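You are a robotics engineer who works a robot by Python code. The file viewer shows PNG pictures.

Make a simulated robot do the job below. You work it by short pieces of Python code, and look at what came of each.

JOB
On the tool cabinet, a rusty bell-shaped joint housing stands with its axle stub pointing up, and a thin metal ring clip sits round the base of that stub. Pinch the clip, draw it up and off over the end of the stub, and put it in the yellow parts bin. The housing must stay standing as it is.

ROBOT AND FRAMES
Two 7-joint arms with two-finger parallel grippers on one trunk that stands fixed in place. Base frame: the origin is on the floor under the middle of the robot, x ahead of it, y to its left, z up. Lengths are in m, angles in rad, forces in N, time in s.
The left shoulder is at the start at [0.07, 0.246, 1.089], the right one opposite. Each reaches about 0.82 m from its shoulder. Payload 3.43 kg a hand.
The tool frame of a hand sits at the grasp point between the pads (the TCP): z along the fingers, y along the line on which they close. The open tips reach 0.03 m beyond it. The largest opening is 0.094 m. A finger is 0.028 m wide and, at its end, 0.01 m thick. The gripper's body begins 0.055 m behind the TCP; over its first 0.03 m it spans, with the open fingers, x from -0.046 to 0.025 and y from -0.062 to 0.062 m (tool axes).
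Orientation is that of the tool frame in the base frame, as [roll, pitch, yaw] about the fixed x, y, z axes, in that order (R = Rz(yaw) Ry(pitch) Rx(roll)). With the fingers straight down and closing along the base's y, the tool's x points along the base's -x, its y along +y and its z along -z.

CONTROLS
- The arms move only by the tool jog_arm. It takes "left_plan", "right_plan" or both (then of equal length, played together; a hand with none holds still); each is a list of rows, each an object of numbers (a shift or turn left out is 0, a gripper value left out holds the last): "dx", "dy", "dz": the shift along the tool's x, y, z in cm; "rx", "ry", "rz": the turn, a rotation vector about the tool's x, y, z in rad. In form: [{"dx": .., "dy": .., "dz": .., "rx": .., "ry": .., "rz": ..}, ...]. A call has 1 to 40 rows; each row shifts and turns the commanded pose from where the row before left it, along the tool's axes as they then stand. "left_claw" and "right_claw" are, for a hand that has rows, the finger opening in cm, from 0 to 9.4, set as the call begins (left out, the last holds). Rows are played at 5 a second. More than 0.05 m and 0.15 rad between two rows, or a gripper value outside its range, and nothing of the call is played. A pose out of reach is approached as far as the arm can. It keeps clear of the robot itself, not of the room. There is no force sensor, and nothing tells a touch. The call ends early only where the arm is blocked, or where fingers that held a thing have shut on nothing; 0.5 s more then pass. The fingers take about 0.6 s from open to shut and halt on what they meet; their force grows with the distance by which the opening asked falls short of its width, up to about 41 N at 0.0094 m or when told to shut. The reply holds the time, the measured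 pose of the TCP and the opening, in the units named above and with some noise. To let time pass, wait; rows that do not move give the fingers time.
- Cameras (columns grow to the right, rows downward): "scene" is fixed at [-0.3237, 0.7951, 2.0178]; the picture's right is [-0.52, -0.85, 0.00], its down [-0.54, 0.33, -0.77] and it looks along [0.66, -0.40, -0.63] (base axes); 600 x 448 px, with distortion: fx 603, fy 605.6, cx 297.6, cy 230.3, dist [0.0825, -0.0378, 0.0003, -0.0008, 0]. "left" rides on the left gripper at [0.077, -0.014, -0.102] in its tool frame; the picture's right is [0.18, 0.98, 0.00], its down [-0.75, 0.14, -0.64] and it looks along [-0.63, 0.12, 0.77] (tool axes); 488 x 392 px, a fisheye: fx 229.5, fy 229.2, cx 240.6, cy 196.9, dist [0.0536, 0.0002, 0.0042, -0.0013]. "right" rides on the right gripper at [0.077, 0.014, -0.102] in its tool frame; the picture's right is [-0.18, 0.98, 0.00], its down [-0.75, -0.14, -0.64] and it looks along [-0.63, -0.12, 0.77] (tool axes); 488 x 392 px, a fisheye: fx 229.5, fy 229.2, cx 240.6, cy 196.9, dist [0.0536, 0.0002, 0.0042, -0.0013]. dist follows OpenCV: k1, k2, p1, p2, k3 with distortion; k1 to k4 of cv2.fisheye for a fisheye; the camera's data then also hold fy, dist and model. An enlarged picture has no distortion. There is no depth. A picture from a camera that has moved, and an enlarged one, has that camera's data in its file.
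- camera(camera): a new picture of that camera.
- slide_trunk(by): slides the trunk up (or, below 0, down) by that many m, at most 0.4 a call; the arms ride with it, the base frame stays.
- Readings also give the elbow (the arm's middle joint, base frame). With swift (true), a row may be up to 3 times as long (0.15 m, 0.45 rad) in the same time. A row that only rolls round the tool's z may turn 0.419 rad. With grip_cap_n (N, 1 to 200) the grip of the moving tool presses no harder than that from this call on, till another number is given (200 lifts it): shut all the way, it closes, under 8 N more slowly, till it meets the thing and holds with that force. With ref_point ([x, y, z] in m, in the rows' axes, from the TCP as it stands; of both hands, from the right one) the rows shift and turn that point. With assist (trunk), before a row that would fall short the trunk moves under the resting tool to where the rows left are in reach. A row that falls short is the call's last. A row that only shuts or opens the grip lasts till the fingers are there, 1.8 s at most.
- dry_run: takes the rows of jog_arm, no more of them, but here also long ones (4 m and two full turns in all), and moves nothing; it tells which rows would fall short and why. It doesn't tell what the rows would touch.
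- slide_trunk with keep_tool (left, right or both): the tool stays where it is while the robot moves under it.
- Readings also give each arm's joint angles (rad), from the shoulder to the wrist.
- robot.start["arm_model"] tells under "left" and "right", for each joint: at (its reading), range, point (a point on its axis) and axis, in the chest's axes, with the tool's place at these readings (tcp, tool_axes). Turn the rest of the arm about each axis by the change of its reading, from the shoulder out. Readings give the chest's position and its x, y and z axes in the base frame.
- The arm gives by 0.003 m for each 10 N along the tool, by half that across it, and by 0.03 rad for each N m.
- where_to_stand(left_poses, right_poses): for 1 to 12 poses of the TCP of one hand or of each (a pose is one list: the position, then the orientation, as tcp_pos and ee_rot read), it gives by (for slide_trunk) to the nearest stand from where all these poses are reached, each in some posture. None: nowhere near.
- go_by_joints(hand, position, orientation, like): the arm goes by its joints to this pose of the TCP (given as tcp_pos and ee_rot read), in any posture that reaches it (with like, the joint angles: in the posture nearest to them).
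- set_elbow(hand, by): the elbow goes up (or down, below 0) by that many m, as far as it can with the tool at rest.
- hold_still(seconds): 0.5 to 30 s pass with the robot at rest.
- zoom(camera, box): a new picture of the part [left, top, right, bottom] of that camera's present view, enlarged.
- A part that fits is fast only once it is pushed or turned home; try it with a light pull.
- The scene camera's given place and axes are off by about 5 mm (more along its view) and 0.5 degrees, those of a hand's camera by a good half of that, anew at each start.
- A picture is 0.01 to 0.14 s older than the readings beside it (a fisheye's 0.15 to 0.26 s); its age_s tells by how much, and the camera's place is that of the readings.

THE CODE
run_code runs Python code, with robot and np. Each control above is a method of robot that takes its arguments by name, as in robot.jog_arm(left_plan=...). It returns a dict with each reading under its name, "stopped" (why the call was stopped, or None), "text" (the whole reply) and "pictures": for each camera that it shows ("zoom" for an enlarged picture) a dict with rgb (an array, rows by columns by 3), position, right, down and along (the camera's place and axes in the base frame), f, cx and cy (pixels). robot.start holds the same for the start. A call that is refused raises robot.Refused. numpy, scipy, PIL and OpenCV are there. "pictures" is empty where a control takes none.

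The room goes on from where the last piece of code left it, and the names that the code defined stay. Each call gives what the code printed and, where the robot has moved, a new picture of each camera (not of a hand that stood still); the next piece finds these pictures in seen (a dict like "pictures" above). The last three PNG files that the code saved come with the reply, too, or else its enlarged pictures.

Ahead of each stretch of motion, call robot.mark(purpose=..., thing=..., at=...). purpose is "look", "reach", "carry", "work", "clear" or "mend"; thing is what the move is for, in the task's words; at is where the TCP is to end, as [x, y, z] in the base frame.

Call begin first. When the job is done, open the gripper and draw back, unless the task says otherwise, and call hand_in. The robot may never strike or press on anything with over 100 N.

Request:
begin()

```text
The code runs in /workdir/runs/start0.
time_s: 0.0
left_tcp_pos: [0.3181, 0.4946, 1.3243]
left_ee_rot: [3.141, 0.0, -3.14]
left_gripper_width: 0.0939
left_joint angles: [2.96, -0.082, -1.04, 1.19, 1.182, -2.482, 0.012]
left_elbow: [0.1386, 0.2495, 1.3702]
right_tcp_pos: [0.288, 0.0511, 1.3281]
right_ee_rot: [3.142, 0.001, -3.14]
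right_gripper_width: 0.0938
right_joint angles: [2.717, 0.028, 1.496, 1.082, 1.538, 2.683, -2.998]
right_elbow: [0.1923, -0.2266, 1.3524]
trunk travel left (down, up): [-0.669, 0.171]
chest position: [0.0003, -0.0007, 1.0884]
chest axes: [[1.0, 0.0, -0.0001], [0.0, 1.0, -0.0002], [0.0001, 0.0002, 1.0]]
at 0 s; pictures: scene, right, left
```

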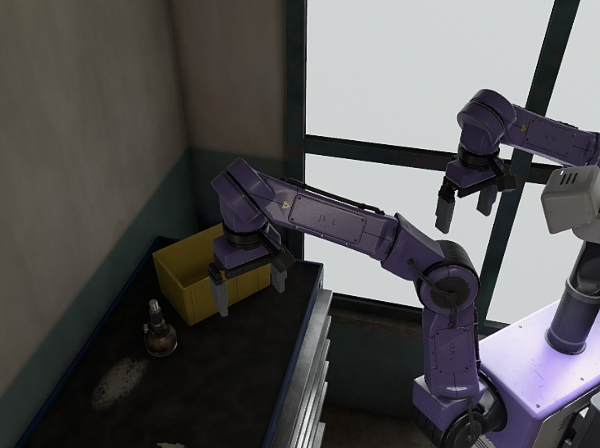

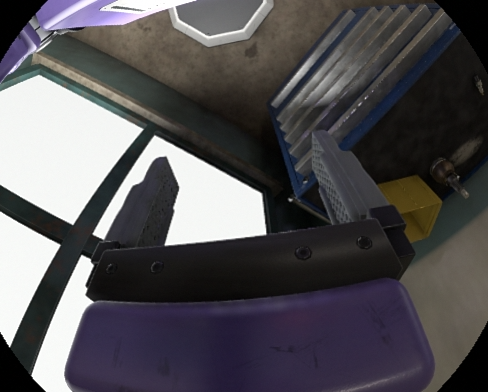

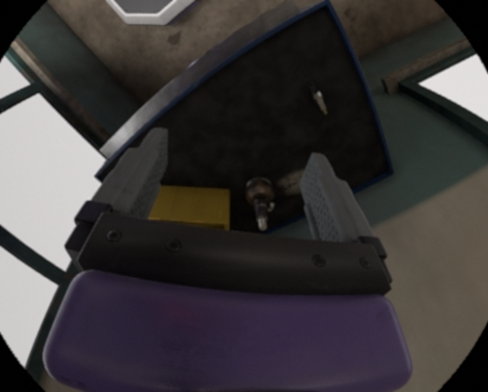

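```python
from PIL import Image
import cv2
print(robot.start.keys())
for k,p in robot.start['pictures'].items():
    print(k,{a:b for a,b in p.items() if a!='rgb'})
print(robot.start['arm_model'])
z1=robot.zoom(camera='scene',box=[110,285,210,365])
z2=robot.zoom(camera='left',box=[220,170,301,235])
z3=robot.zoom(camera='right',box=[407,145,488,210])
for z in (z1,z2,z3):
    print(z['text']); print({a:b for a,b in z['pictures']['zoom'].items() if a!='rgb'}, z['pictures']['zoom']['rgb'].shape)
```

```text
dict_keys(['stopped', 'text', 'time_s', 'left_tcp_pos', 'left_ee_rot', 'left_gripper_width', 'left_joint angles', 'left_elbow', 'right_tcp_pos', 'right_ee_rot', 'right_gripper_width', 'right_joint angles', 'right_elbow', 'trunk travel left (down, up)', 'chest position', 'chest axes', 'pictures', 'arm_model'])
scene {'position': array([-0.3237,  0.7951,  2.0178]), 'right': array([-0.5209, -0.8536,  0.    ]), 'down': array([-0.5414,  0.3304, -0.7731]), 'along': array([ 0.6599, -0.4028, -0.6343]), 'f': 603.0, 'cx': 297.6, 'cy': 230.3, 'fy': 605.6, 'dist': array([ 0.0825, -0.0378,  0.0003, -0.0008,  0.    ]), 'model': 'radial', 'age_s': 0.034}
right {'position': array([0.2123, 0.0652, 1.429 ]), 'right': array([1.835e-01, 9.830e-01, 5.000e-04]), 'down': array([ 0.7532, -0.1409,  0.6426]), 'along': array([ 0.6317, -0.1174, -0.7662]), 'f': 229.5, 'cx': 240.6, 'cy': 196.9, 'fy': 229.2, 'dist': array([ 0.0536,  0.0002,  0.0042, -0.0013]), 'model': 'fisheye', 'age_s': 0.209}
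left {'position': array([0.2391, 0.4801, 1.4233]), 'right': array([-1.835e-01,  9.830e-01,  4.000e-04]), 'down': array([0.7533, 0.1404, 0.6426]), 'along': array([ 0.6316,  0.1182, -0.7662]), 'f': 229.5, 'cx': 240.6, 'cy': 196.9, 'fy': 229.2, 'dist': array([ 0.0536,  0.0002,  0.0042, -0.0013]), 'model': 'fisheye', 'age_s': 0.234}
{'left': {'at': [2.96008, -0.08186, -1.04039, 1.19101, 1.18124, -2.48186, 0.01257], 'range': [[-1.15192, 2.96706], [-0.40143, 2.56563], [-2.56563, 2.56563], [0.03491, 2.51327], [-2.86234, 2.86234], [-2.86234, 2.86234], [-3.00197, 3.00197]], 'point': [[0.0699, 0.1769, 0.0001], [0.0699, 0.2461, 0.0001], [0.0855, 0.239, 0.0853], [0.1371, 0.2479, 0.2833], [0.1943, 0.3184, 0.3473], [0.3173, 0.4931, 0.4253], [0.3173, 0.4931, 0.3703]], 'axis': [[0.0, -1.0, -0.0002], [-0.9836, 0.0, 0.1805], [-0.1798, 0.0819, -0.9803], [-0.841, 0.5042, 0.1964], [-0.5406, -0.7681, -0.3432], [-0.0116, -0.8663, 0.4995], [-0.0006, -0.0008, 1.0]], 'slides': [False, False, False, False, False, False, False], 'tcp': [0.3174, 0.4932, 0.2353], 'tool_axes': [[-1.0, 0.0005, -0.0006], [0.0005, 1.0, 0.0008], [0.0006, 0.0008, -1.0]]}, 'right': {'at': [2.71818, 0.02723, 1.49575, 1.08245, 1.53711, 2.68187, -2.9983], 'range': [[-1.15192, 2.96706], [-0.40143, 2.56563], [-2.56563, 2.56563], [0.03491, 2.51327], [-2.86234, 2.86234], [-2.86234, 2.86234], [-3.00197, 3.00197]], 'point': [[0.0699, -0.1772, 0.0], [0.0699, -0.2464, 0.0], [0.1056, -0.2488, 0.0792], [0.1912, -0.2248, 0.2637], [0.229, -0.1466, 0.3329], [0.2888, 0.0507, 0.429], [0.2888, 0.0508, 0.374]], 'axis': [[0.0, -1.0, -0.0002], [0.9117, 0.0001, -0.4108], [0.4107, -0.0274, 0.9114], [-0.9083, 0.0749, 0.4115], [0.2629, 0.8675, 0.4224], [-0.1235, 0.8573, -0.4997], [0.0002, 0.0006, -1.0]], 'slides': [False, False, False, False, False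, False, False], 'tcp': [0.2888, 0.0508, 0.239], 'tool_axes': [[-1.0, 0.0001, -0.0002], [0.0001, 1.0, 0.0006], [0.0002, 0.0006, -1.0]]}}
5.63 times; it has an f, cx and cy of its own
{'position': array([-0.3237,  0.7951,  2.0178]), 'right': array([-0.5209, -0.8536,  0.    ]), 'down': array([-0.5414,  0.3304, -0.7731]), 'along': array([ 0.6599, -0.4028, -0.6343]), 'f': 3396.8, 'cx': 1068.8, 'cy': -304.1, 'age_s': 0.034} (447, 600, 3)
5.88 times; it has an f, cx and cy of its own
{'position': array([0.2391, 0.4801, 1.4233]), 'right': array([-1.835e-01,  9.830e-01,  4.000e-04]), 'down': array([0.7533, 0.1404, 0.6426]), 'along': array([ 0.6316,  0.1182, -0.7662]), 'f': 1350.5, 'cx': 122.2, 'cy': 209.4, 'age_s': 0.234} (488, 488, 3)
2.64 times; it has an f, cx and cy of its own
{'position': array([0.2123, 0.0652, 1.429 ]), 'right': array([1.835e-01, 9.830e-01, 5.000e-04]), 'down': array([ 0.7532, -0.1409,  0.6426]), 'along': array([ 0.6317, -0.1174, -0.7662]), 'f': 606.0, 'cx': -517.1, 'cy': 323.2, 'age_s': 0.209} (488, 488, 3)
at 0 s; pictures: 002_zoom.png, 003_zoom.png, 004_zoom.png
```

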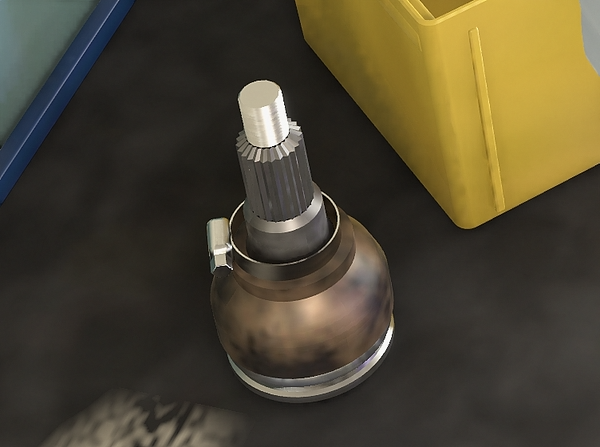

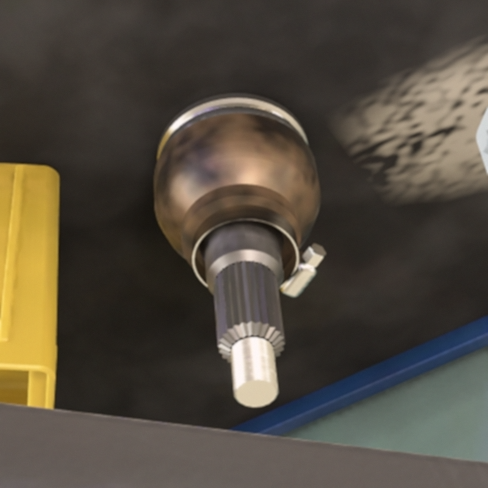

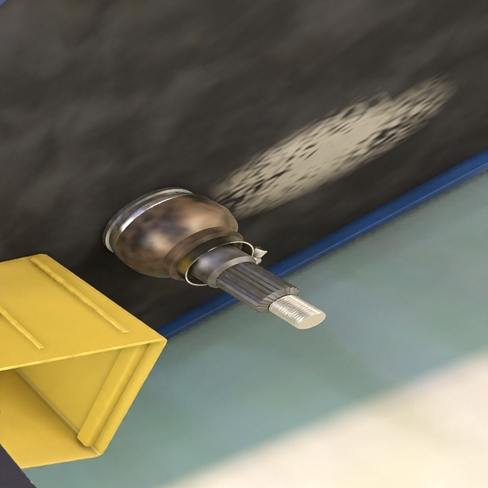

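```python
Z1,Z2,Z3=[z['pictures']['zoom'] for z in (z1,z2,z3)]
def ray(p,uv):
    u,v=uv
    if p.get('model')=='fisheye':
        K=np.array([[p['f'],0,p['cx']],[0,p['fy'],p['cy']],[0,0,1]])
        x,y=cv2.fisheye.undistortPoints(np.array([[[u,v]]],float),K,np.array(p['dist'],float)).ravel()
    elif p.get('model')=='radial':
        K=np.array([[p['f'],0,p['cx']],[0,p['fy'],p['cy']],[0,0,1]])
        x,y=cv2.undistortPoints(np.array([[[u,v]]],float),K,np.array(p['dist'],float)).ravel()
    else:
        x,y=(u-p['cx'])/p['f'],(v-p['cy'])/p['f']
    d=x*np.array(p['right'])+y*np.array(p['down'])+np.array(p['along'])
    return np.array(p['position']),d/np.linalg.norm(d)
def proj(p,P):
    P=np.atleast_2d(P)-p['position']
    C=np.stack([P@p['right'],P@p['down'],P@p['along']],1)
    if p.get('model')=='fisheye':
        K=np.array([[p['f'],0,p['cx']],[0,p['fy'],p['cy']],[0,0,1]])
        return cv2.fisheye.projectPoints(C[None],np.zeros(3),np.zeros(3),K,np.array(p['dist'],float))[0].reshape(-1,2)
    if p.get('model')=='radial':
        K=np.array([[p['f'],0,p['cx']],[0,p['fy'],p['cy']],[0,0,1]])
        return cv2.projectPoints(C,np.zeros(3),np.zeros(3),K,np.array(p['dist'],float))[0].reshape(-1,2)
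    return np.stack([p['cx']+p['f']*C[:,0]/C[:,2],p['cy']+p['f']*C[:,1]/C[:,2]],1)
def tri(obs):
    A=np.zeros((3,3));b=np.zeros(3);rs=[]
    for p,uv in obs:
        o,d=ray(p,uv);M=np.eye(3)-np.outer(d,d);A+=M;b+=M@o;rs.append((o,M))
    X=np.linalg.solve(A,b)
    return X,[round(float(np.linalg.norm(M@(X-o))),4) for o,M in rs]
def onz(p,uv,z):
    o,d=ray(p,uv);return o+d*(z-o[2])/d[2]
np.set_printoptions(precision=4,suppress=True)
print('top',tri([(Z1,(260,94)),(Z2,(256,393)),(Z3,(312,321))]))
print('ring',tri([(Z1,(285,228)),(Z2,(245,259)),(Z3,(220,263))]))
print('screw',tri([(Z1,(219,238)),(Z2,(298,281)),(Z3,(259,257))]))
print('bin corner',tri([(Z1,(427,24)),(Z2,(54,368)),(Z3,(166,340))]))
print('bin corner bottom',tri([(Z1,(465,229)),(Z2,(58,167)),(Z3,(45,254))]))
zb=robot.zoom(camera='scene',box=[130,200,330,350])
zb2=robot.zoom(camera='right',box=[360,160,460,250])
zb3=robot.zoom(camera='right',box=[430,157,474,200])
```

```text
top (array([0.5877, 0.5922, 1.0983]), [0.0019, 0.0043, 0.0024])
ring (array([0.5872, 0.5935, 1.0266]), [0.0011, 0.0037, 0.0026])
screw (array([0.5882, 0.6172, 1.0311]), [0.0034, 0.0018, 0.0018])
bin corner (array([0.6057, 0.5204, 1.0825]), [0.002, 0.0051, 0.0033])
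bin corner bottom (array([0.6086, 0.5178, 0.9598]), [0.0022, 0.0052, 0.0032])
at 0 s; pictures: 005_zoom.png, 006_zoom.png, 007_zoom.png
```

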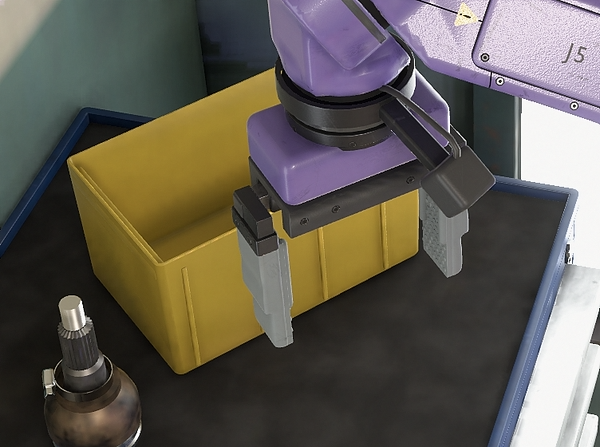

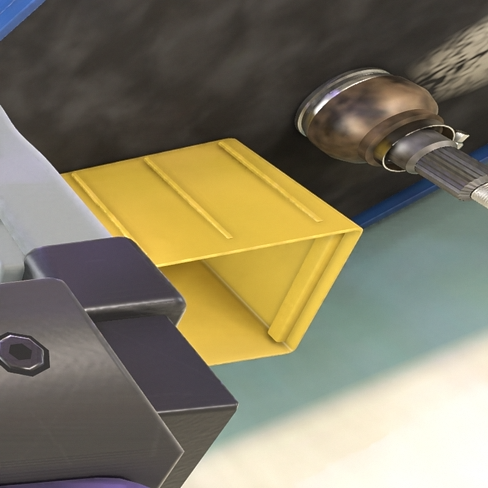

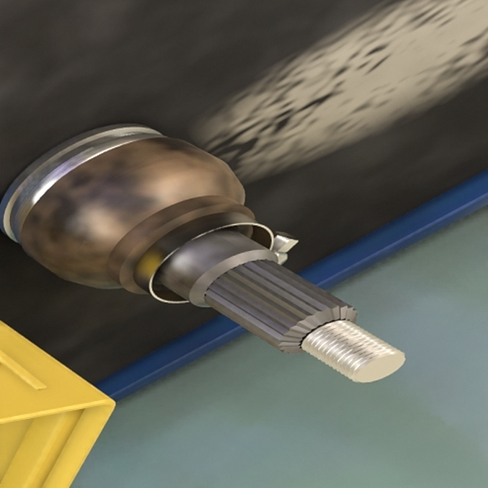

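```python
from scipy.spatial.transform import Rotation as Rot
ZB,ZB2,ZB3=[z['pictures']['zoom'] for z in (zb,zb2,zb3)]
for uv in [(160,266),(68,160),(275,68)]:
    print('bin top',onz(ZB,uv,1.0825))
for uv in [(179,374),(418,252),(94,272)]:
    print('bin bottom',onz(ZB,uv,0.96))
print('scene ring c',onz(Z1,(285,228),1.027),'screw ends',onz(Z1,(217,222),1.027),onz(Z1,(223,268),1.025))
print('left ring c',onz(Z2,(245,259),1.027),'screw ends',onz(Z2,(289,292),1.025),onz(Z2,(318,249),1.025))
def big(p,box,s,name):
    im=Image.fromarray(p['rgb']).crop(box);im=im.resize((im.width*s,im.height*s),Image.BICUBIC);im.save(name)
big(Z1,(190,60,410,410),3,'a.png')
big(Z2,(140,80,340,420),3,'b.png')
zf=robot.zoom(camera='left',box=[60,100,400,300])
Image.fromarray(zf['pictures']['zoom']['rgb']).save('c.png')
def Rtool(az,tilt):
    # tool x azimuth az(deg); tilt>0: fingers lean toward -x tool(horizontal)
    a=np.radians(az);x=np.array([np.cos(a),np.sin(a),0]);z=np.array([0,0,-1.]);y=np.cross(z,x)
    return np.stack([x,y,z],1)@Rot.from_rotvec([0,-np.radians(tilt),0]).as_matrix()
def eul(R): return Rot.from_matrix(R).as_euler('xyz').tolist()
for az in (90,270,255,240):
  for tilt in (0,10,20,-10,-20):
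    R=Rtool(az,tilt);tip=np.array([0.587,0.593,1.02]);p=tip-0.03*R[:,2]
    r=robot.where_to_stand(left_poses=[list(p)+eul(R),list(p+[0,0,0.1])+eul(R)])
    print(az,tilt,R[:,2],r['text'])
```

```text
bin top [0.6066 0.5184 1.0825]
bin top [0.752  0.5334 1.0825]
bin top [0.7717 0.3456 1.0825]
bin bottom [0.6112 0.5164 0.96  ]
bin bottom [0.6319 0.2926 0.96  ]
bin bottom [0.7502 0.5312 0.96  ]
scene ring c [0.5882 0.593  1.027 ] screw ends [0.6049 0.6143 1.027 ] [0.5833 0.6203 1.025 ]
left ring c [0.582  0.5936 1.027 ] screw ends [0.598  0.6161 1.025 ] [0.5733 0.6213 1.025 ]
90 0 [ 0.  0. -1.] by: None
90 10 [-0.     -0.1736 -0.9848] by: None
90 20 [-0.     -0.342  -0.9397] by: None
90 -10 [ 0.      0.1736 -0.9848] by: None
90 -20 [ 0.      0.342  -0.9397] by: None
270 0 [ 0.  0. -1.] by: None
270 10 [ 0.      0.1736 -0.9848] by: None
270 20 [ 0.      0.342  -0.9397] by: None
270 -10 [-0.     -0.1736 -0.9848] by: None
270 -20 [-0.     -0.342  -0.9397] by: None
255 0 [ 0.  0. -1.] by: None
255 10 [ 0.0449  0.1677 -0.9848] by: None
255 20 [ 0.0885  0.3304 -0.9397] by: 0.1
255 -10 [-0.0449 -0.1677 -0.9848] by: None
255 -20 [-0.0885 -0.3304 -0.9397] by: None
240 0 [ 0.  0. -1.] by: None
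240 10 [ 0.0868  0.1504 -0.9848] by: None
240 20 [ 0.171   0.2962 -0.9397] by: 0.1
240 -10 [-0.0868 -0.1504 -0.9848] by: None
240 -20 [-0.171  -0.2962 -0.9397] by: None
at 0 s; pictures: scene, a.png, b.png, c.png
```

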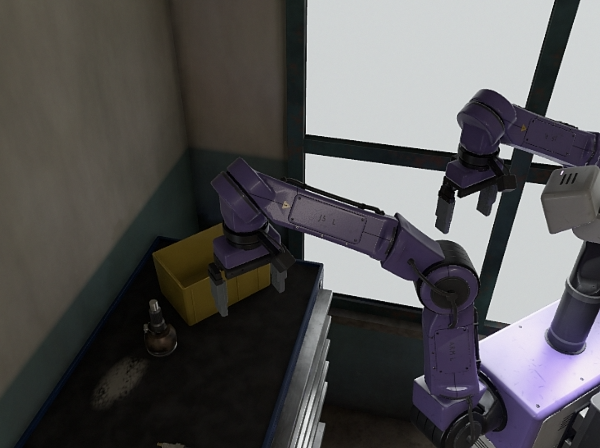

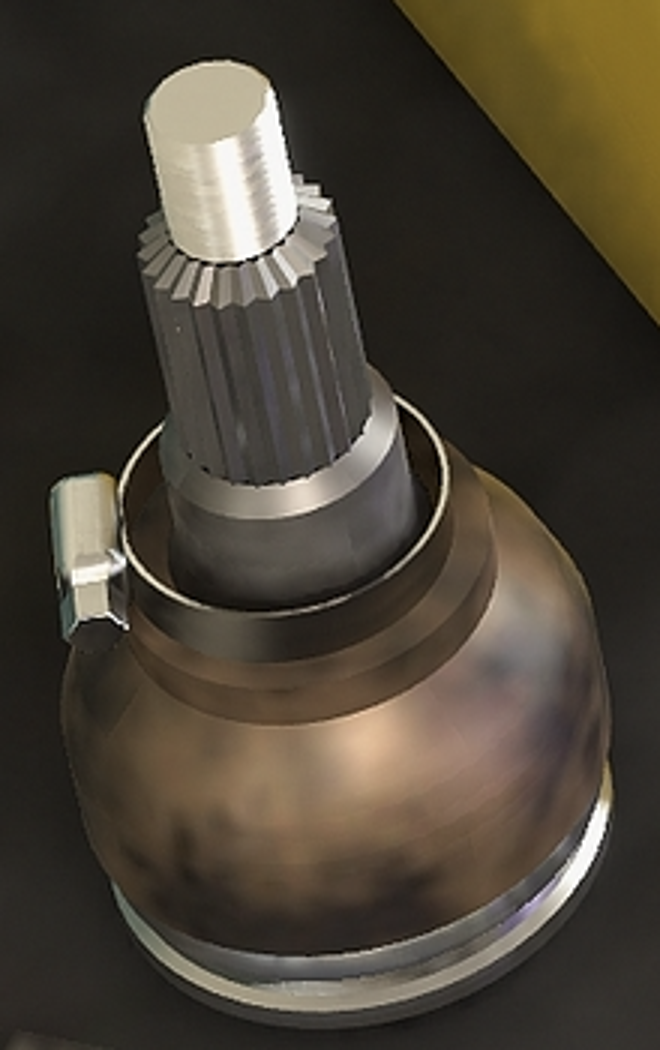

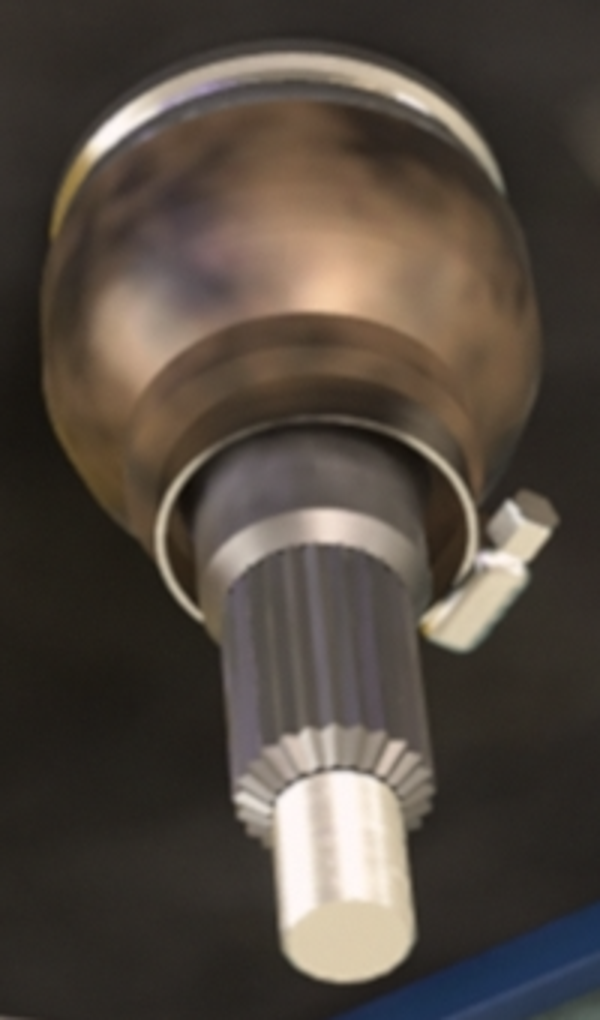

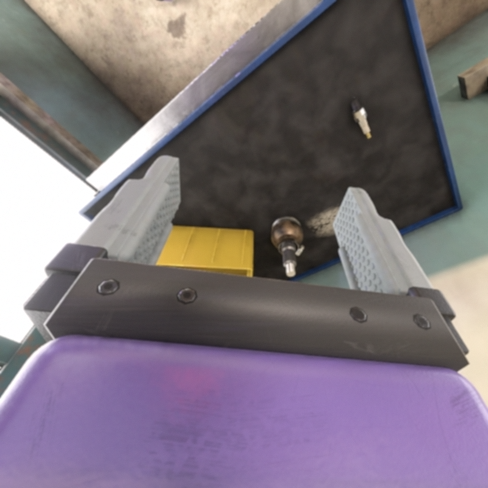

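```python
za=robot.zoom(camera='scene',box=[200,245,300,320]); ZA=za['pictures']['zoom']
zl=robot.zoom(camera='left',box=[100,115,200,215]); ZL=zl['pictures']['zoom']
zr=robot.zoom(camera='left',box=[280,140,380,240]); ZR=zr['pictures']['zoom']
print(za.keys(), za['text'])
for az in (240,235,230,225):
  for tilt in (14,17,20,23,26):
    R=Rtool(az,tilt);tip=np.array([0.587,0.593,1.02]);p=tip-0.03*R[:,2]
    r=robot.where_to_stand(left_poses=[list(p)+eul(R),list(p+[0,0,0.1])+eul(R)])
    pb=np.array([0.68,0.42,1.01])-0.03*R[:,2]
    r2=robot.where_to_stand(left_poses=[list(pb)+eul(R),list(pb+[0,0,0.11])+eul(R)])
    print(az,tilt,r['text'],r2['text'])
```

```text
dict_keys(['stopped', 'text', '5.99 times; it has an f, cx and cy of its own', 'pictures']) 5.99 times; it has an f, cx and cy of its own
240 14 by: 0.1 by: None
240 17 by: 0.1 by: None
240 20 by: 0.1 by: None
240 23 by: 0.1 by: 0.1
240 26 by: 0.1 by: 0.1
235 14 by: 0.1 by: None
235 17 by: 0.1 by: None
235 20 by: 0.1 by: 0.1
235 23 by: 0.1 by: 0.1
235 26 by: 0.1 by: 0.1
230 14 by: 0.1 by: None
230 17 by: 0.1 by: None
230 20 by: 0.1 by: 0.1
230 23 by: 0.1 by: 0.1
230 26 by: 0.1 by: 0.1
225 14 by: 0.1 by: None
225 17 by: 0.1 by: None
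225 20 by: 0.1 by: 0.1
225 23 by: 0.1 by: 0.1
225 26 by: 0.1 by: 0.1
at 0 s; pictures: scene, 030_zoom.png, 031_zoom.png, 032_zoom.png
```

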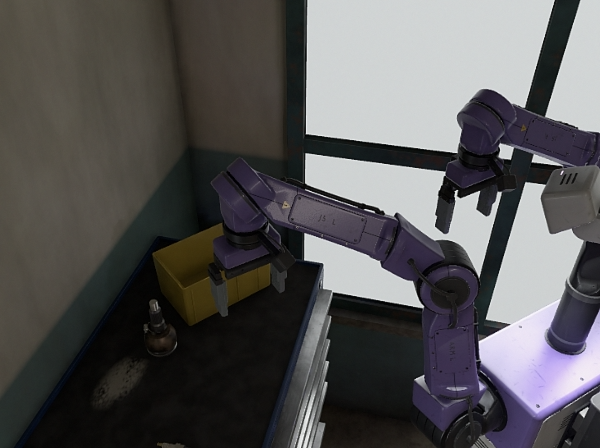

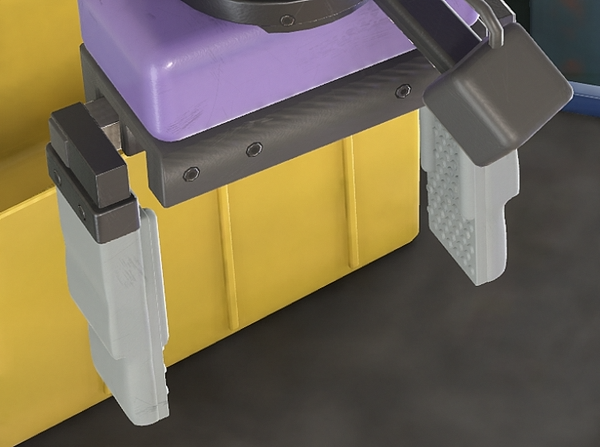

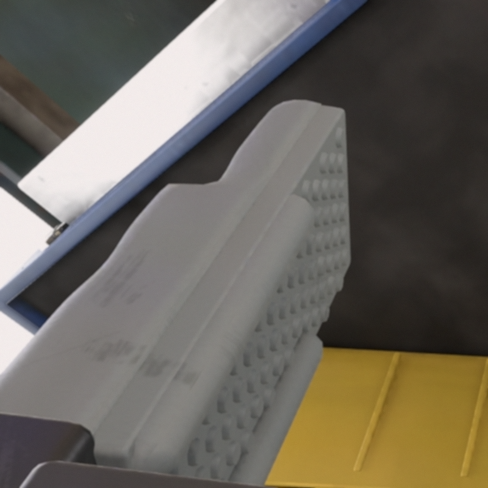

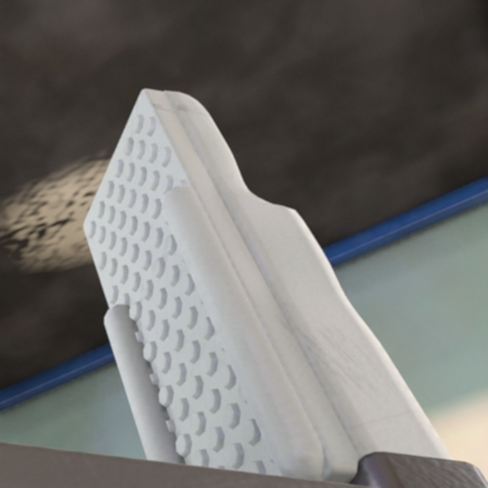

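```python
S=robot.start
def pose(r): return np.array(r['left_tcp_pos']),Rot.from_euler('xyz',r['left_ee_rot']).as_matrix()
p0,R0=pose(S)
def intool(p,P,R):
    q=dict(p);q['position']=R.T@(p['position']-P)
    for k in ('right','down','along'): q[k]=R.T@p[k]
    return q
print({k:intool(ZL,p0,R0)[k] for k in ('position','right','down','along')})
CT={'position':np.array([0.077,-0.014,-0.102]),'right':np.array([0.1835,0.983,0.]),'down':np.array([-0.7531,0.1406,-0.6428]),'along':np.array([-0.6319,0.118,0.766])}
def nomtool(p):
    q=dict(p);q.update(CT);return q
for Z,y,obs in ((ZL,-0.047,[(345,109),(351,262)]),(ZR,0.047,[(143,89),(84,225)])):
    q=nomtool(Z)
    print(proj(q,np.array([[0.014,y,0.03],[-0.014,y,0.03]])),obs)
    for uv in obs:
        o,d=ray(q,uv);print('  on z=.03',o+d*(0.03-o[2])/d[2])
# gripper in the scene zoom
q=intool(ZA,p0,R0)
print(proj(q,np.array([[0.014,0.047,0.03],[0.014,-0.047,0.03],[-0.014,-0.047,0.03],[0.025,0.05,-0.055],[0.025,-0.05,-0.055],[0.077,-0.014,-0.102]])))
def boxpts(x,y,z,n=9):
    g=np.stack(np.meshgrid(np.linspace(*x,n),np.linspace(*y,n),np.linspace(*z,n*2)),-1).reshape(-1,3);return g
def grip(w):
    h=w/2
    return {'f':np.vstack([boxpts((-.014,.014),(s*h,s*(h+.01)),(0,.03)) for s in (1,-1)]+[boxpts((-.014,.014),(s*h,s*(h+.015)),(-.07,0.01)) for s in (1,-1)]),
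     'body':boxpts((-.046,.025),(-.052,.052),(-.1,-.055),15),
     'cam':np.vstack([boxpts((.06,.105),(-.036,.008),(-.135,-.088)),boxpts((.02,.08),(-.03,.008),(-.135,-.105))])}
from scipy.spatial import cKDTree
A=np.array([0.606,0.519]);B=np.array([0.752,0.533]);e=np.array([0.093,-0.9957]);C=B+0.228*e;D=A+0.228*e
binp=np.array([[*(a+(b-a)*t),z] for a,b in((A,B),(B,C),(C,D),(D,A)) for t in np.linspace(0,1,80) for z in np.linspace(0.96,1.083,40)])
bt=cKDTree(binp)
c0=np.array([0.586,0.593,1.019])
a=np.radians(76);er=np.array([np.cos(a),np.sin(a),0]);et=np.array([-er[1],er[0],0])
g=boxpts((.022,.031),(-.008,.017),(0,.009));st=cKDTree(c0+g[:,:1]*er+g[:,1:2]*et+g[:,2:]*[0,0,1])
for az in (220,225,230,235,240,245,250):
  for tilt in (20,30,35,40,45):
    R=Rtool(az,tilt);p=c0+[0,0,0.001]-R@[0.014,0,0.03]
    G=grip(0.06)
    d={k:round(1000*bt.query(v@R.T+p)[0].min()) for k,v in G.items()}
    ds=st.query(grip(0.044)['f']@R.T+p)[0].min()
    print(az,tilt,d,round(ds*1000,1),robot.where_to_stand(left_poses=[list(p)+eul(R),list(p+[0,0,0.11])+eul(R)])['text'])
```

```text
{'position': array([ 0.079 , -0.0143, -0.099 ]), 'right': array([0.1819, 0.9833, 0.0002]), 'down': array([-0.7535,  0.1396, -0.6425]), 'along': array([-0.6318,  0.1167,  0.7663])}
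[[358.0354 113.8241]
 [361.2314 269.8113]] [(345, 109), (351, 262)]
  on z=.03 [ 0.0144 -0.0489  0.03  ]
  on z=.03 [-0.0127 -0.0487  0.03  ]
[[144.3977  93.7001]
 [ 82.4074 232.9558]] [(143, 89), (84, 225)]
  on z=.03 [0.0147 0.0465 0.03  ]
  on z=.03 [-0.0123  0.0467  0.03  ]
[[174.4966 415.1332]
 [475.6197 285.4319]
 [426.363  225.7371]
 [159.2949 216.8558]
 [500.4231  78.6084]
 [478.3703 108.7778]]
220 20 {'f': 26, 'body': 23, 'cam': 69} 0.2 by: 0.1
220 30 {'f': 25, 'body': 23, 'cam': 76} 0.4 by: 0.1
220 35 {'f': 25, 'body': 23, 'cam': 78} 0.2 by: 0.1
220 40 {'f': 25, 'body': 24, 'cam': 80} 0.4 by: 0.1
220 45 {'f': 25, 'body': 25, 'cam': 83} 0.5 by: 0.1
225 20 {'f': 26, 'body': 20, 'cam': 63} 0.1 by: 0.1
225 30 {'f': 22, 'body': 18, 'cam': 68} 0.1 by: 0.1
225 35 {'f': 21, 'body': 18, 'cam': 72} 0.2 by: 0.1
225 40 {'f': 21, 'body': 19, 'cam': 74} 1.2 by: 0.1
225 45 {'f': 21, 'body': 20, 'cam': 76} 1.9 by: 0.1
230 20 {'f': 27, 'body': 18, 'cam': 57} 0.2 by: 0.1
230 30 {'f': 19, 'body': 14, 'cam': 60} 0.5 by: 0.1
230 35 {'f': 18, 'body': 14, 'cam': 63} 1.0 by: 0.1
230 40 {'f': 18, 'body': 14, 'cam': 67} 1.9 by: 0.1
230 45 {'f': 18, 'body': 14, 'cam': 69} 3.1 by: 0.1
235 20 {'f': 28, 'body': 18, 'cam': 51} 0.2 by: 0.1
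235 30 {'f': 18, 'body': 9, 'cam': 52} 0.9 by: 0.1
235 35 {'f': 14, 'body': 9, 'cam': 54} 2.1 by: 0.1
235 40 {'f': 14, 'body': 9, 'cam': 58} 3.4 by: 0.1
235 45 {'f': 14, 'body': 9, 'cam': 61} 4.9 by: 0.1
240 20 {'f': 30, 'body': 19, 'cam': 45} 0.3 by: 0.1
240 30 {'f': 18, 'body': 6, 'cam': 44} 1.6 by: 0.1
240 35 {'f': 12, 'body': 4, 'cam': 45} 3.0 by: 0.1
240 40 {'f': 10, 'body': 3, 'cam': 48} 4.5 by: 0.1
240 45 {'f': 9, 'body': 4, 'cam': 51} 6.0 by: 0.1
245 20 {'f': 31, 'body': 20, 'cam': 40} 0.5 by: 0.1
245 30 {'f': 19, 'body': 7, 'cam': 36} 2.7 by: 0.1
245 35 {'f': 13, 'body': 1, 'cam': 36} 4.4 by: 0.1
245 40 {'f': 6, 'body': 1, 'cam': 38} 6.0 by: 0.1
245 45 {'f': 4, 'body': 1, 'cam': 41} 7.5 by: 0.1
250 20 {'f': 34, 'body': 22, 'cam': 35} 2.5 by: 0.1
250 30 {'f': 21, 'body': 8, 'cam': 28} 4.2 by: 0.1
250 35 {'f': 14, 'body': 1, 'cam': 27} 5.7 by: 0.1
250 40 {'f': 7, 'body': 1, 'cam': 28} 7.4 by: 0.1
250 45 {'f': 2, 'body': 1, 'cam': 30} 9.1 by: 0.1
at 0 s; pictures: scene
```

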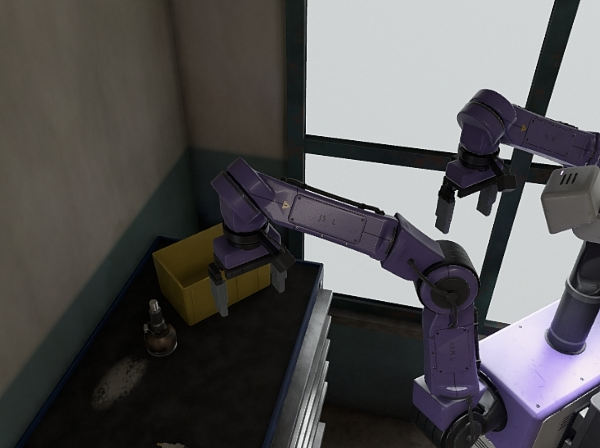

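```python
def rows_from(P,R,poses):
    rows=[]
    for p,r in poses:
        d=R.T@(p-P)*100;w=Rot.from_matrix(R.T@r).as_rotvec()
        rows.append(dict(dx=float(d[0]),dy=float(d[1]),dz=float(d[2]),rx=float(w[0]),ry=float(w[1]),rz=float(w[2])));P,R=p,r
    return rows
def slerp(Ra,Rb,s): return Ra@Rot.from_rotvec(s*Rot.from_matrix(Ra.T@Rb).as_rotvec()).as_matrix()
def ease(n):
    t=np.arange(1,n+1)/n;return 0.3*t+0.7*(3*t*t-2*t**3)
def line(Pa,Ra,Pb,Rb,n): return [(Pa+(Pb-Pa)*s,slerp(Ra,Rb,s)) for s in ease(n)]
Rg=Rtool(231,42);corner=np.array([0.014,0,0.03])
pg=c0+[0,0,0.001]-Rg@corner
ppre=pg-0.07*Rg[:,2]
Rb=Rtool(195,24);pb=np.array([0.70,0.43,1.0])-Rb@corner
way=[(ppre,Rg),(pg,Rg),(pg+[0,0,0.105],Rg),(pb+[0,0,0.12],Rb),(pb,Rb)]
print(pg,ppre,pb)
r=robot.dry_run(left_plan=rows_from(p0,R0,way));print(r['text'])
for p,R in way: print(robot.where_to_stand(left_poses=[list(p)+eul(R)])['text'])
```

```text
[0.5799 0.5855 1.0517] [0.5504 0.5491 1.1037] [0.7006 0.4302 1.0331]
every row is in reach
by: 0.0
by: 0.0
by: 0.1
by: None
by: 0.1
at 0 s; pictures: scene
```

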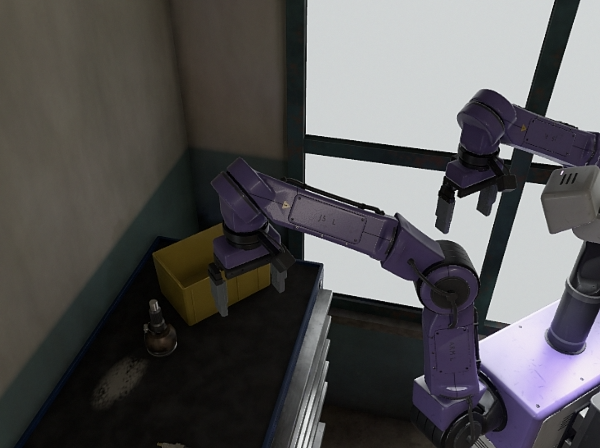

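```python
M=S['arm_model']['left']
def fk(q,chest=np.array([0,0,1.0888])):
    pts=np.array(M['point'],float);ax=np.array(M['axis'],float);t=np.array(M['tcp'],float);T=np.array(M['tool_axes'],float).T
    for i in range(7):
        Rr=Rot.from_rotvec(ax[i]/np.linalg.norm(ax[i])*(q[i]-M['at'][i])).as_matrix();o=pts[i].copy()
        pts[i+1:]=(pts[i+1:]-o)@Rr.T+o;ax[i+1:]=ax[i+1:]@Rr.T;t=Rr@(t-o)+o;T=Rr@T
    return t+chest,T,pts+chest
for e4 in (0.035,0.2,0.4,0.6,0.8,1.0):
    q=np.array(M['at']);q[3]=e4;_,_,pts=fk(q);print(e4,np.linalg.norm(pts[5]-pts[1]))
sh=np.array([0.07,0.246,1.089])
for p,R in way:
    w=p-0.19*R[:,2];print(w,np.linalg.norm(w-sh),np.linalg.norm(w-sh-[0,0,0.1]))
path=line(p0,R0,ppre,Rg,14)
G=grip(0.094);allp=np.vstack(list(G.values()))
print([round(1000*bt.query(allp@R.T+p)[0].min()) for p,R in path])
print(robot.dry_run(left_plan=rows_from(p0,R0,path+way[1:]))['text'])
```

```text
0.035 0.6249819256359991
0.2 0.6268583856344461
0.4 0.6234462002916811
0.6 0.6138372447647599
0.8 0.5981290895975404
1.0 0.5764814603866455
[0.4704 0.4503 1.2449] 0.4757868798796391 0.4529869639295468
[0.4999 0.4867 1.1929] 0.5035218070431438 0.49270911514724663
[0.4999 0.4867 1.2979] 0.5351352586848893 0.5045768594267214
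[0.6259 0.4102 1.3267] 0.6264841750406299 0.5957747551209702
[0.6259 0.4102 1.2067] 0.5914732337917538 0.579918721507754
[338, 320, 295, 266, 234, 200, 166, 132, 100, 71, 46, 25, 10, 5]
every row is in reach
at 0 s; pictures: scene
```

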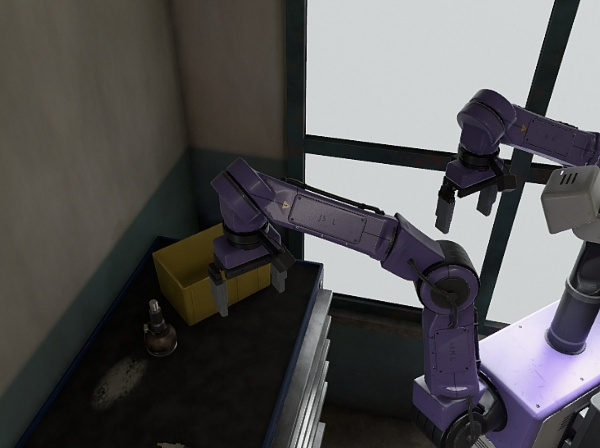

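```python
allp=np.vstack(list(grip(0.06).values()))
print([round(1000*bt.query(allp@R.T+p)[0].min()) for p,R in path+line(ppre,Rg,pg,Rg,7)])
robot.mark(purpose='reach',thing='ring clip',at=pg.tolist())
r1=robot.jog_arm(left_plan=rows_from(p0,R0,path),left_claw=6.0)
cmdP,cmdR=ppre.copy(),Rg.copy()
print(r1['text']);P1,R1=pose(r1);print(P1-cmdP,Rot.from_matrix(cmdR.T@R1).as_rotvec())
```

```text
[337, 320, 296, 268, 237, 204, 171, 138, 107, 80, 56, 38, 27, 22, 19, 17, 17, 17, 17, 17, 13]
time_s: 3.5
left_tcp_pos: [0.551, 0.5472, 1.1027]
left_ee_rot: [3.141, 0.732, -2.257]
left_gripper_width: 0.0601
left_joint angles: [2.433, -0.295, -0.981, 1.618, 1.033, -0.731, 0.045]
left_elbow: [0.2681, 0.1839, 1.2914]
right_tcp_pos: [0.2881, 0.0512, 1.328]
right_ee_rot: [3.142, 0.001, -3.14]
right_gripper_width: 0.0938
right_joint angles: [2.719, 0.026, 1.494, 1.08, 1.536, 2.684, -3.0]
right_elbow: [0.1903, -0.2229, 1.3529]
left joints allow a turn about the tool's z of: [4.538, -0.698]
trunk travel left (down, up): [-0.669, 0.171]
chest position: [0.0002, -0.0008, 1.0881]
chest axes: [[1.0, 0.0, 0.0], [0.0, 1.0, 0.0], [0.0, 0.0, 1.0]]
[ 0.0006 -0.0019 -0.001 ] [0.0031 0.001  0.0041]
at 3 s; pictures: scene, left
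```

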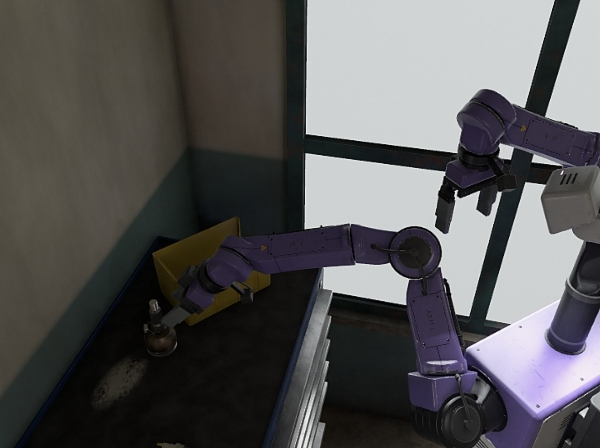

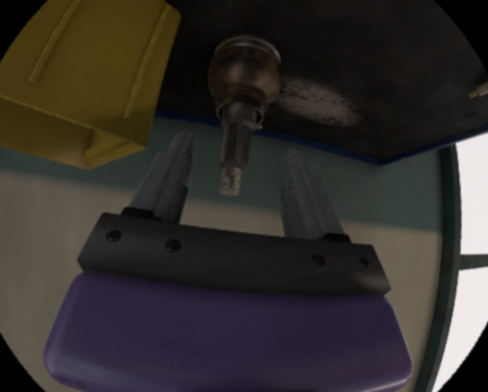

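```python
def zoom(c,b): return robot.zoom(camera=c,box=b)['pictures']['zoom']
L1=zoom('left',[165,60,315,210]);L1b=zoom('left',[203,75,279,151]);S1=zoom('scene',[120,285,220,360])
for p in (L1,L1b,S1): print({a:b for a,b in p.items() if a!='rgb'})
```

```text
{'position': array([0.4828, 0.4407, 1.1247]), 'right': array([-0.8483,  0.5154, -0.1217]), 'down': array([-0.0257,  0.1894,  0.9815]), 'along': array([ 0.529 ,  0.8357, -0.1474]), 'f': 648.3, 'cx': 245.9, 'cy': 447.7, 'age_s': 0.209}
{'position': array([0.4828, 0.4407, 1.1247]), 'right': array([-0.8483,  0.5154, -0.1217]), 'down': array([-0.0257,  0.1894,  0.9815]), 'along': array([ 0.529 ,  0.8357, -0.1474]), 'f': 1283.8, 'cx': 241.4, 'cy': 748.0, 'age_s': 0.209}
{'position': array([-0.3237,  0.7951,  2.0178]), 'right': array([-0.5209, -0.8536,  0.    ]), 'down': array([-0.5414,  0.3304, -0.7731]), 'along': array([ 0.6599, -0.4028, -0.6343]), 'f': 3620.0, 'cx': 1060.4, 'cy': -324.6, 'age_s': 0.042}
at 3 s; pictures: 121_zoom.png, 122_zoom.png, 123_zoom.png
```

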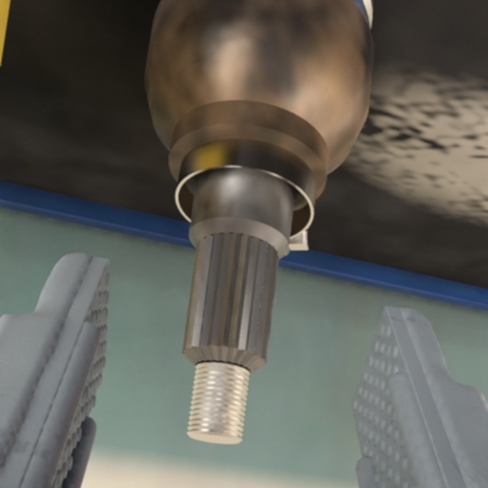

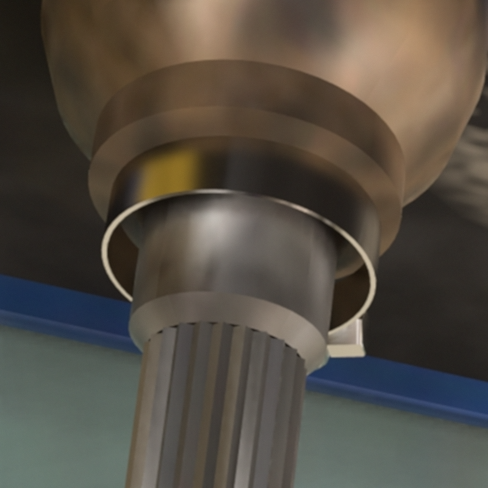

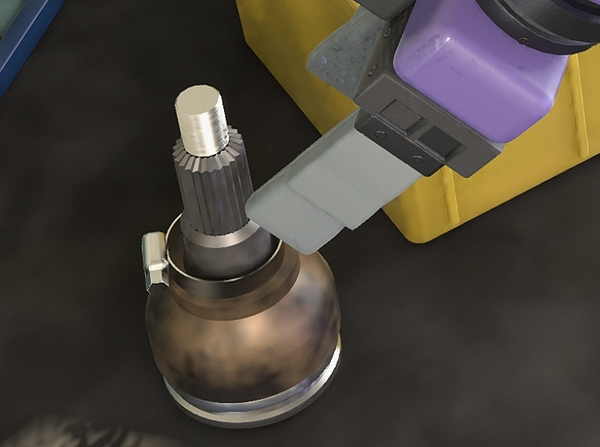

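```python
from scipy.optimize import least_squares
from scipy.ndimage import map_coordinates
def circ(c,r,n=360):
    t=np.linspace(0,2*np.pi,n,endpoint=False);return np.array(c)+r*np.stack([np.cos(t),np.sin(t),0*t],1)
def pert(p,e):
    q=dict(p);Rr=Rot.from_rotvec(e[3:]).as_matrix();q['position']=p['position']+e[:3]
    for k in ('right','down','along'): q[k]=Rr@p[k]
    return q
def handcam(p,P,R,e):
    q=pert(nomtool(p),e);q['position']=P+R@q['position']
    for k in ('right','down','along'): q[k]=R@q[k]
    return q
def cres(cam,pts,c,r):
    uv=proj(cam,circ(c,r,720));out=[]
    for x in np.array(pts,float):
        i=np.argmin(((uv-x)**2).sum(1));t=uv[(i+1)%720]-uv[i-1];t/=np.linalg.norm(t);d=x-uv[i];out.append(t[0]*d[1]-t[1]*d[0])
    return np.array(out)
def snap(p,pts,cen,w=4):
    g=p['rgb'].astype(float).mean(2);out=[]
    for x in np.array(pts,float):
        d=x-cen;d/=np.linalg.norm(d);s=np.linspace(-w,w,41);v=map_coordinates(g,[x[1]+s*d[1],x[0]+s*d[0]],order=1)
        v=np.clip(v-(v.max()*0.6+v.min()*0.4),0,None);out.append(x+d*(v@s)/v.sum())
    return np.array(out)
rL1=snap(L1b,[(128,296),(112,278),(104,250),(113,224),(140,205),(180,194),(220,191),(270,197),(310,212),(345,235),(368,265),(373,287),(364,310),(345,325)],(238,268))
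rZ2=snap(Z2,[(204,282),(196,271),(193,259),(198,241),(212,227),(230,220),(260,221),(280,230),(293,244),(297,260),(292,275)],(245,259),3)
rZ1=snap(Z1,[(241,205),(233,214),(230,228),(235,244),(250,258),(275,264),(300,261),(322,251),(336,234),(338,217),(331,201)],(285,228),3)
botL1=[(112,185),(135,157),(170,141),(225,135),(280,143),(325,163),(360,190)]
colL1=[(89,182),(100,148),(135,121),(180,108),(230,106),(290,116),(340,138),(380,170),(402,210)]
Pp1=0.5*(P1+ppre);Rp1=slerp(R1,Rg,0.3)
Pp0=np.array([0.3177,0.4935,1.324])
def res(x,verbose=False):
    c=x[:3];r=x[3];top=x[4:7];h=x[7];rc=x[8];eL=x[9:15];eS=x[15:21];eR=x[21:27];d0=x[27:30];d1=x[30:33];hw=x[33]
    I=np.eye(3);O=np.zeros(3);o={}
    cl1=handcam(L1b,Pp1+d1,Rp1,eL);cl0=handcam(Z2,Pp0+d0,R0,eL)
    o['r1']=cres(cl1,rL1,c,r);o['r0']=cres(cl0,rZ2,c,r);o['rs']=cres(pert(Z1,eS),rZ1,c,r)
    o['bot']=cres(cl1,botL1,c-[0,0,h],r+0.0004)/2
    o['col']=cres(cl1,colL1,[top[0],top[1],c[2]-h],rc)/2
    o['top']=np.concatenate([proj(pert(Z1,eS),top)[0]-(260,93.5),proj(cl0,top)[0]-(255.7,393.5),proj(pert(Z3,eR),top)[0]-(312,321),proj(handcam(L1,Pp1+d1,Rp1,eL),top)[0]-(214.5,437)])
    o['rr']=proj(pert(Z3,eR),c)[0]-(220,263)
    f=lambda Z,y,ob:(proj(handcam(Z,O,I,eL),np.array([[hw,y,0.03],[-hw,y,0.03]]))-ob).ravel()
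    o['fl']=np.concatenate([f(ZL,-.047,[(346,108),(351,264)])/4,f(ZR,.047,[(143,88),(83,226)])/4,f(L1,-.03,[(110,259),(104,365)])/3,f(L1,.03,[(385,306),(353,408)])/3])
    o['fs']=(proj(pert(ZA,eS),np.array([[hw,.047,.03],[hw,-.047,.03],[-hw,-.047,.03]])@R0.T+Pp0+d0)-[(170,417),(476,288),(427,227)]).ravel()/2
    o['fs1']=(proj(pert(S1,eS),np.array([[hw,.037,.03],[-hw,.037,.03]])@Rp1.T+Pp1+d1)-[(307,257),(243,214)]).ravel()/5
    o['pri']=np.concatenate([eL[:3]/.002,eL[3:]/.004,eS[:3]/.005,eS[3:]/.007,eR[:3]/.003,eR[3:]/.005,d0/.001,d1/.001,[(hw-.0135)/.001]])
    if verbose:
        for k,v in o.items(): print(k,np.round(v,1))
    return np.concatenate(list(o.values()))
x0=np.zeros(34);x0[:9]=[.586,.593,1.027,.0215,.586,.593,1.098,.009,.0255];x0[33]=.0135
sol=least_squares(res,x0,x_scale=0.001,diff_step=None);x=sol.x;res(x,True)
sd=np.sqrt(np.diag(np.linalg.inv(sol.jac.T@sol.jac)))
print('ring',x[:4],sd[:4],'top',x[4:7],'h',x[7],'rc',x[8],'eL',x[9:15],'eS',x[15:21],x[27:])
```

```text
r1 [ 2.   0.6 -1.4 -1.3  0.3  2.8  1.6  0.6  0.7 -0.5 -1.8 -1.2  1.   3.8]
r0 [-1.2 -0.8  0.1  1.1  1.5  1.5  0.3 -0.5 -1.2 -0.8  2.1]
rs [-0.3 -0.3  0.7 -1.5 -1.5 -0.2  0.   0.7  0.7  0.1 -1.3]
bot [-1.1 -0.9 -0.3 -0.1 -0.1 -1.5 -2.1]
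col [-1.7 -0.2  1.   1.4  1.4  1.3  0.2 -1.  -1.4]
top [ 1.7  0.7 -1.3 -1.6  0.3 -0.7 -1.4  1.5]
rr [-0.3  0.6]
fl [ 0.6 -0.3  0.5 -0.2 -0.2 -0.  -0.5  0.4  0.9 -0.4  0.9  0.4 -0.3 -0.3
 -1.3 -1.5]
fs [ 0.8 -0.7 -0.7 -0.4 -0.1  0.3]
fs1 [ 0.6 -1.5  0.4 -1.4]
pri [-0.9  0.8  0.4  0.7  0.5  0.5  0.9 -1.6  0.7  0.1  1.   1.2 -0.4  0.2
 -0.2 -0.2 -0.   0.5  1.4  0.2  0.2 -1.5  0.  -0.3  0.3]
ring [0.5876 0.5943 1.0271 0.0209] [0.0011 0.001  0.0011 0.0001] top [0.5862 0.5922 1.0991] h 0.008419711265370005 rc 0.024368229288308386 eL [-0.0018  0.0017  0.0007  0.0027  0.0021  0.0018] eS [ 0.0045 -0.0078  0.0037  0.0009  0.0069  0.0085] [ 0.0014  0.0002  0.0002 -0.0015  0.     -0.0003  0.0138]
at 3 s; pictures: none, as the robot has not moved
```

```python
eL=x[9:15];eS=x[15:21];eR=x[21:27];rc_=x[:3].copy();stub=x[4:7].copy()
Lf=seen['left']
bc=tri([(pert(Z1,eS),(427,24)),(handcam(Z2,Pp0,R0,eL),(54,368)),(pert(Z3,eR),(166,340)),(handcam(Lf,Pp1,Rp1,eL),(146,146))]);print(bc)
pg=np.array([rc_[0],rc_[1],1.0196])-Rg@corner
p2=pg-0.005*Rg[:,2]
off=bc[0]-[0.606,0.519,1.083]
cl=[round(1000*bt.query(allp@R.T+p-off)[0].min()) for p,R in line(cmdP,Rg,pg,Rg,7)];print(cl)
if min(cl)>=8:
    robot.mark(purpose='reach',thing='ring clip',at=pg.tolist())
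    r2=robot.jog_arm(left_plan=rows_from(cmdP,cmdR,line(cmdP,cmdR,p2,Rg,7)))
    cmdP=p2.copy();P2,R2=pose(r2);print(r2['stopped'],P2,P2-cmdP,Rot.from_matrix(cmdR.T@R2).as_rotvec())
    L2=zoom('left',[165,70,315,220]);L2b=zoom('left',[190,95,286,191]);S2=zoom('scene',[120,285,220,360])
```

```text
(array([0.6048, 0.5209, 1.0832]), [0.0005, 0.0021, 0.0011, 0.001])
[17, 15, 15, 15, 15, 15, 10]
None [0.5786 0.583  1.0548] [-0.0008 -0.0012 -0.0002] [0.0026 0.003  0.0011]
at 5 s; pictures: scene, left, 125_zoom.png, 126_zoom.png, 127_zoom.png
```

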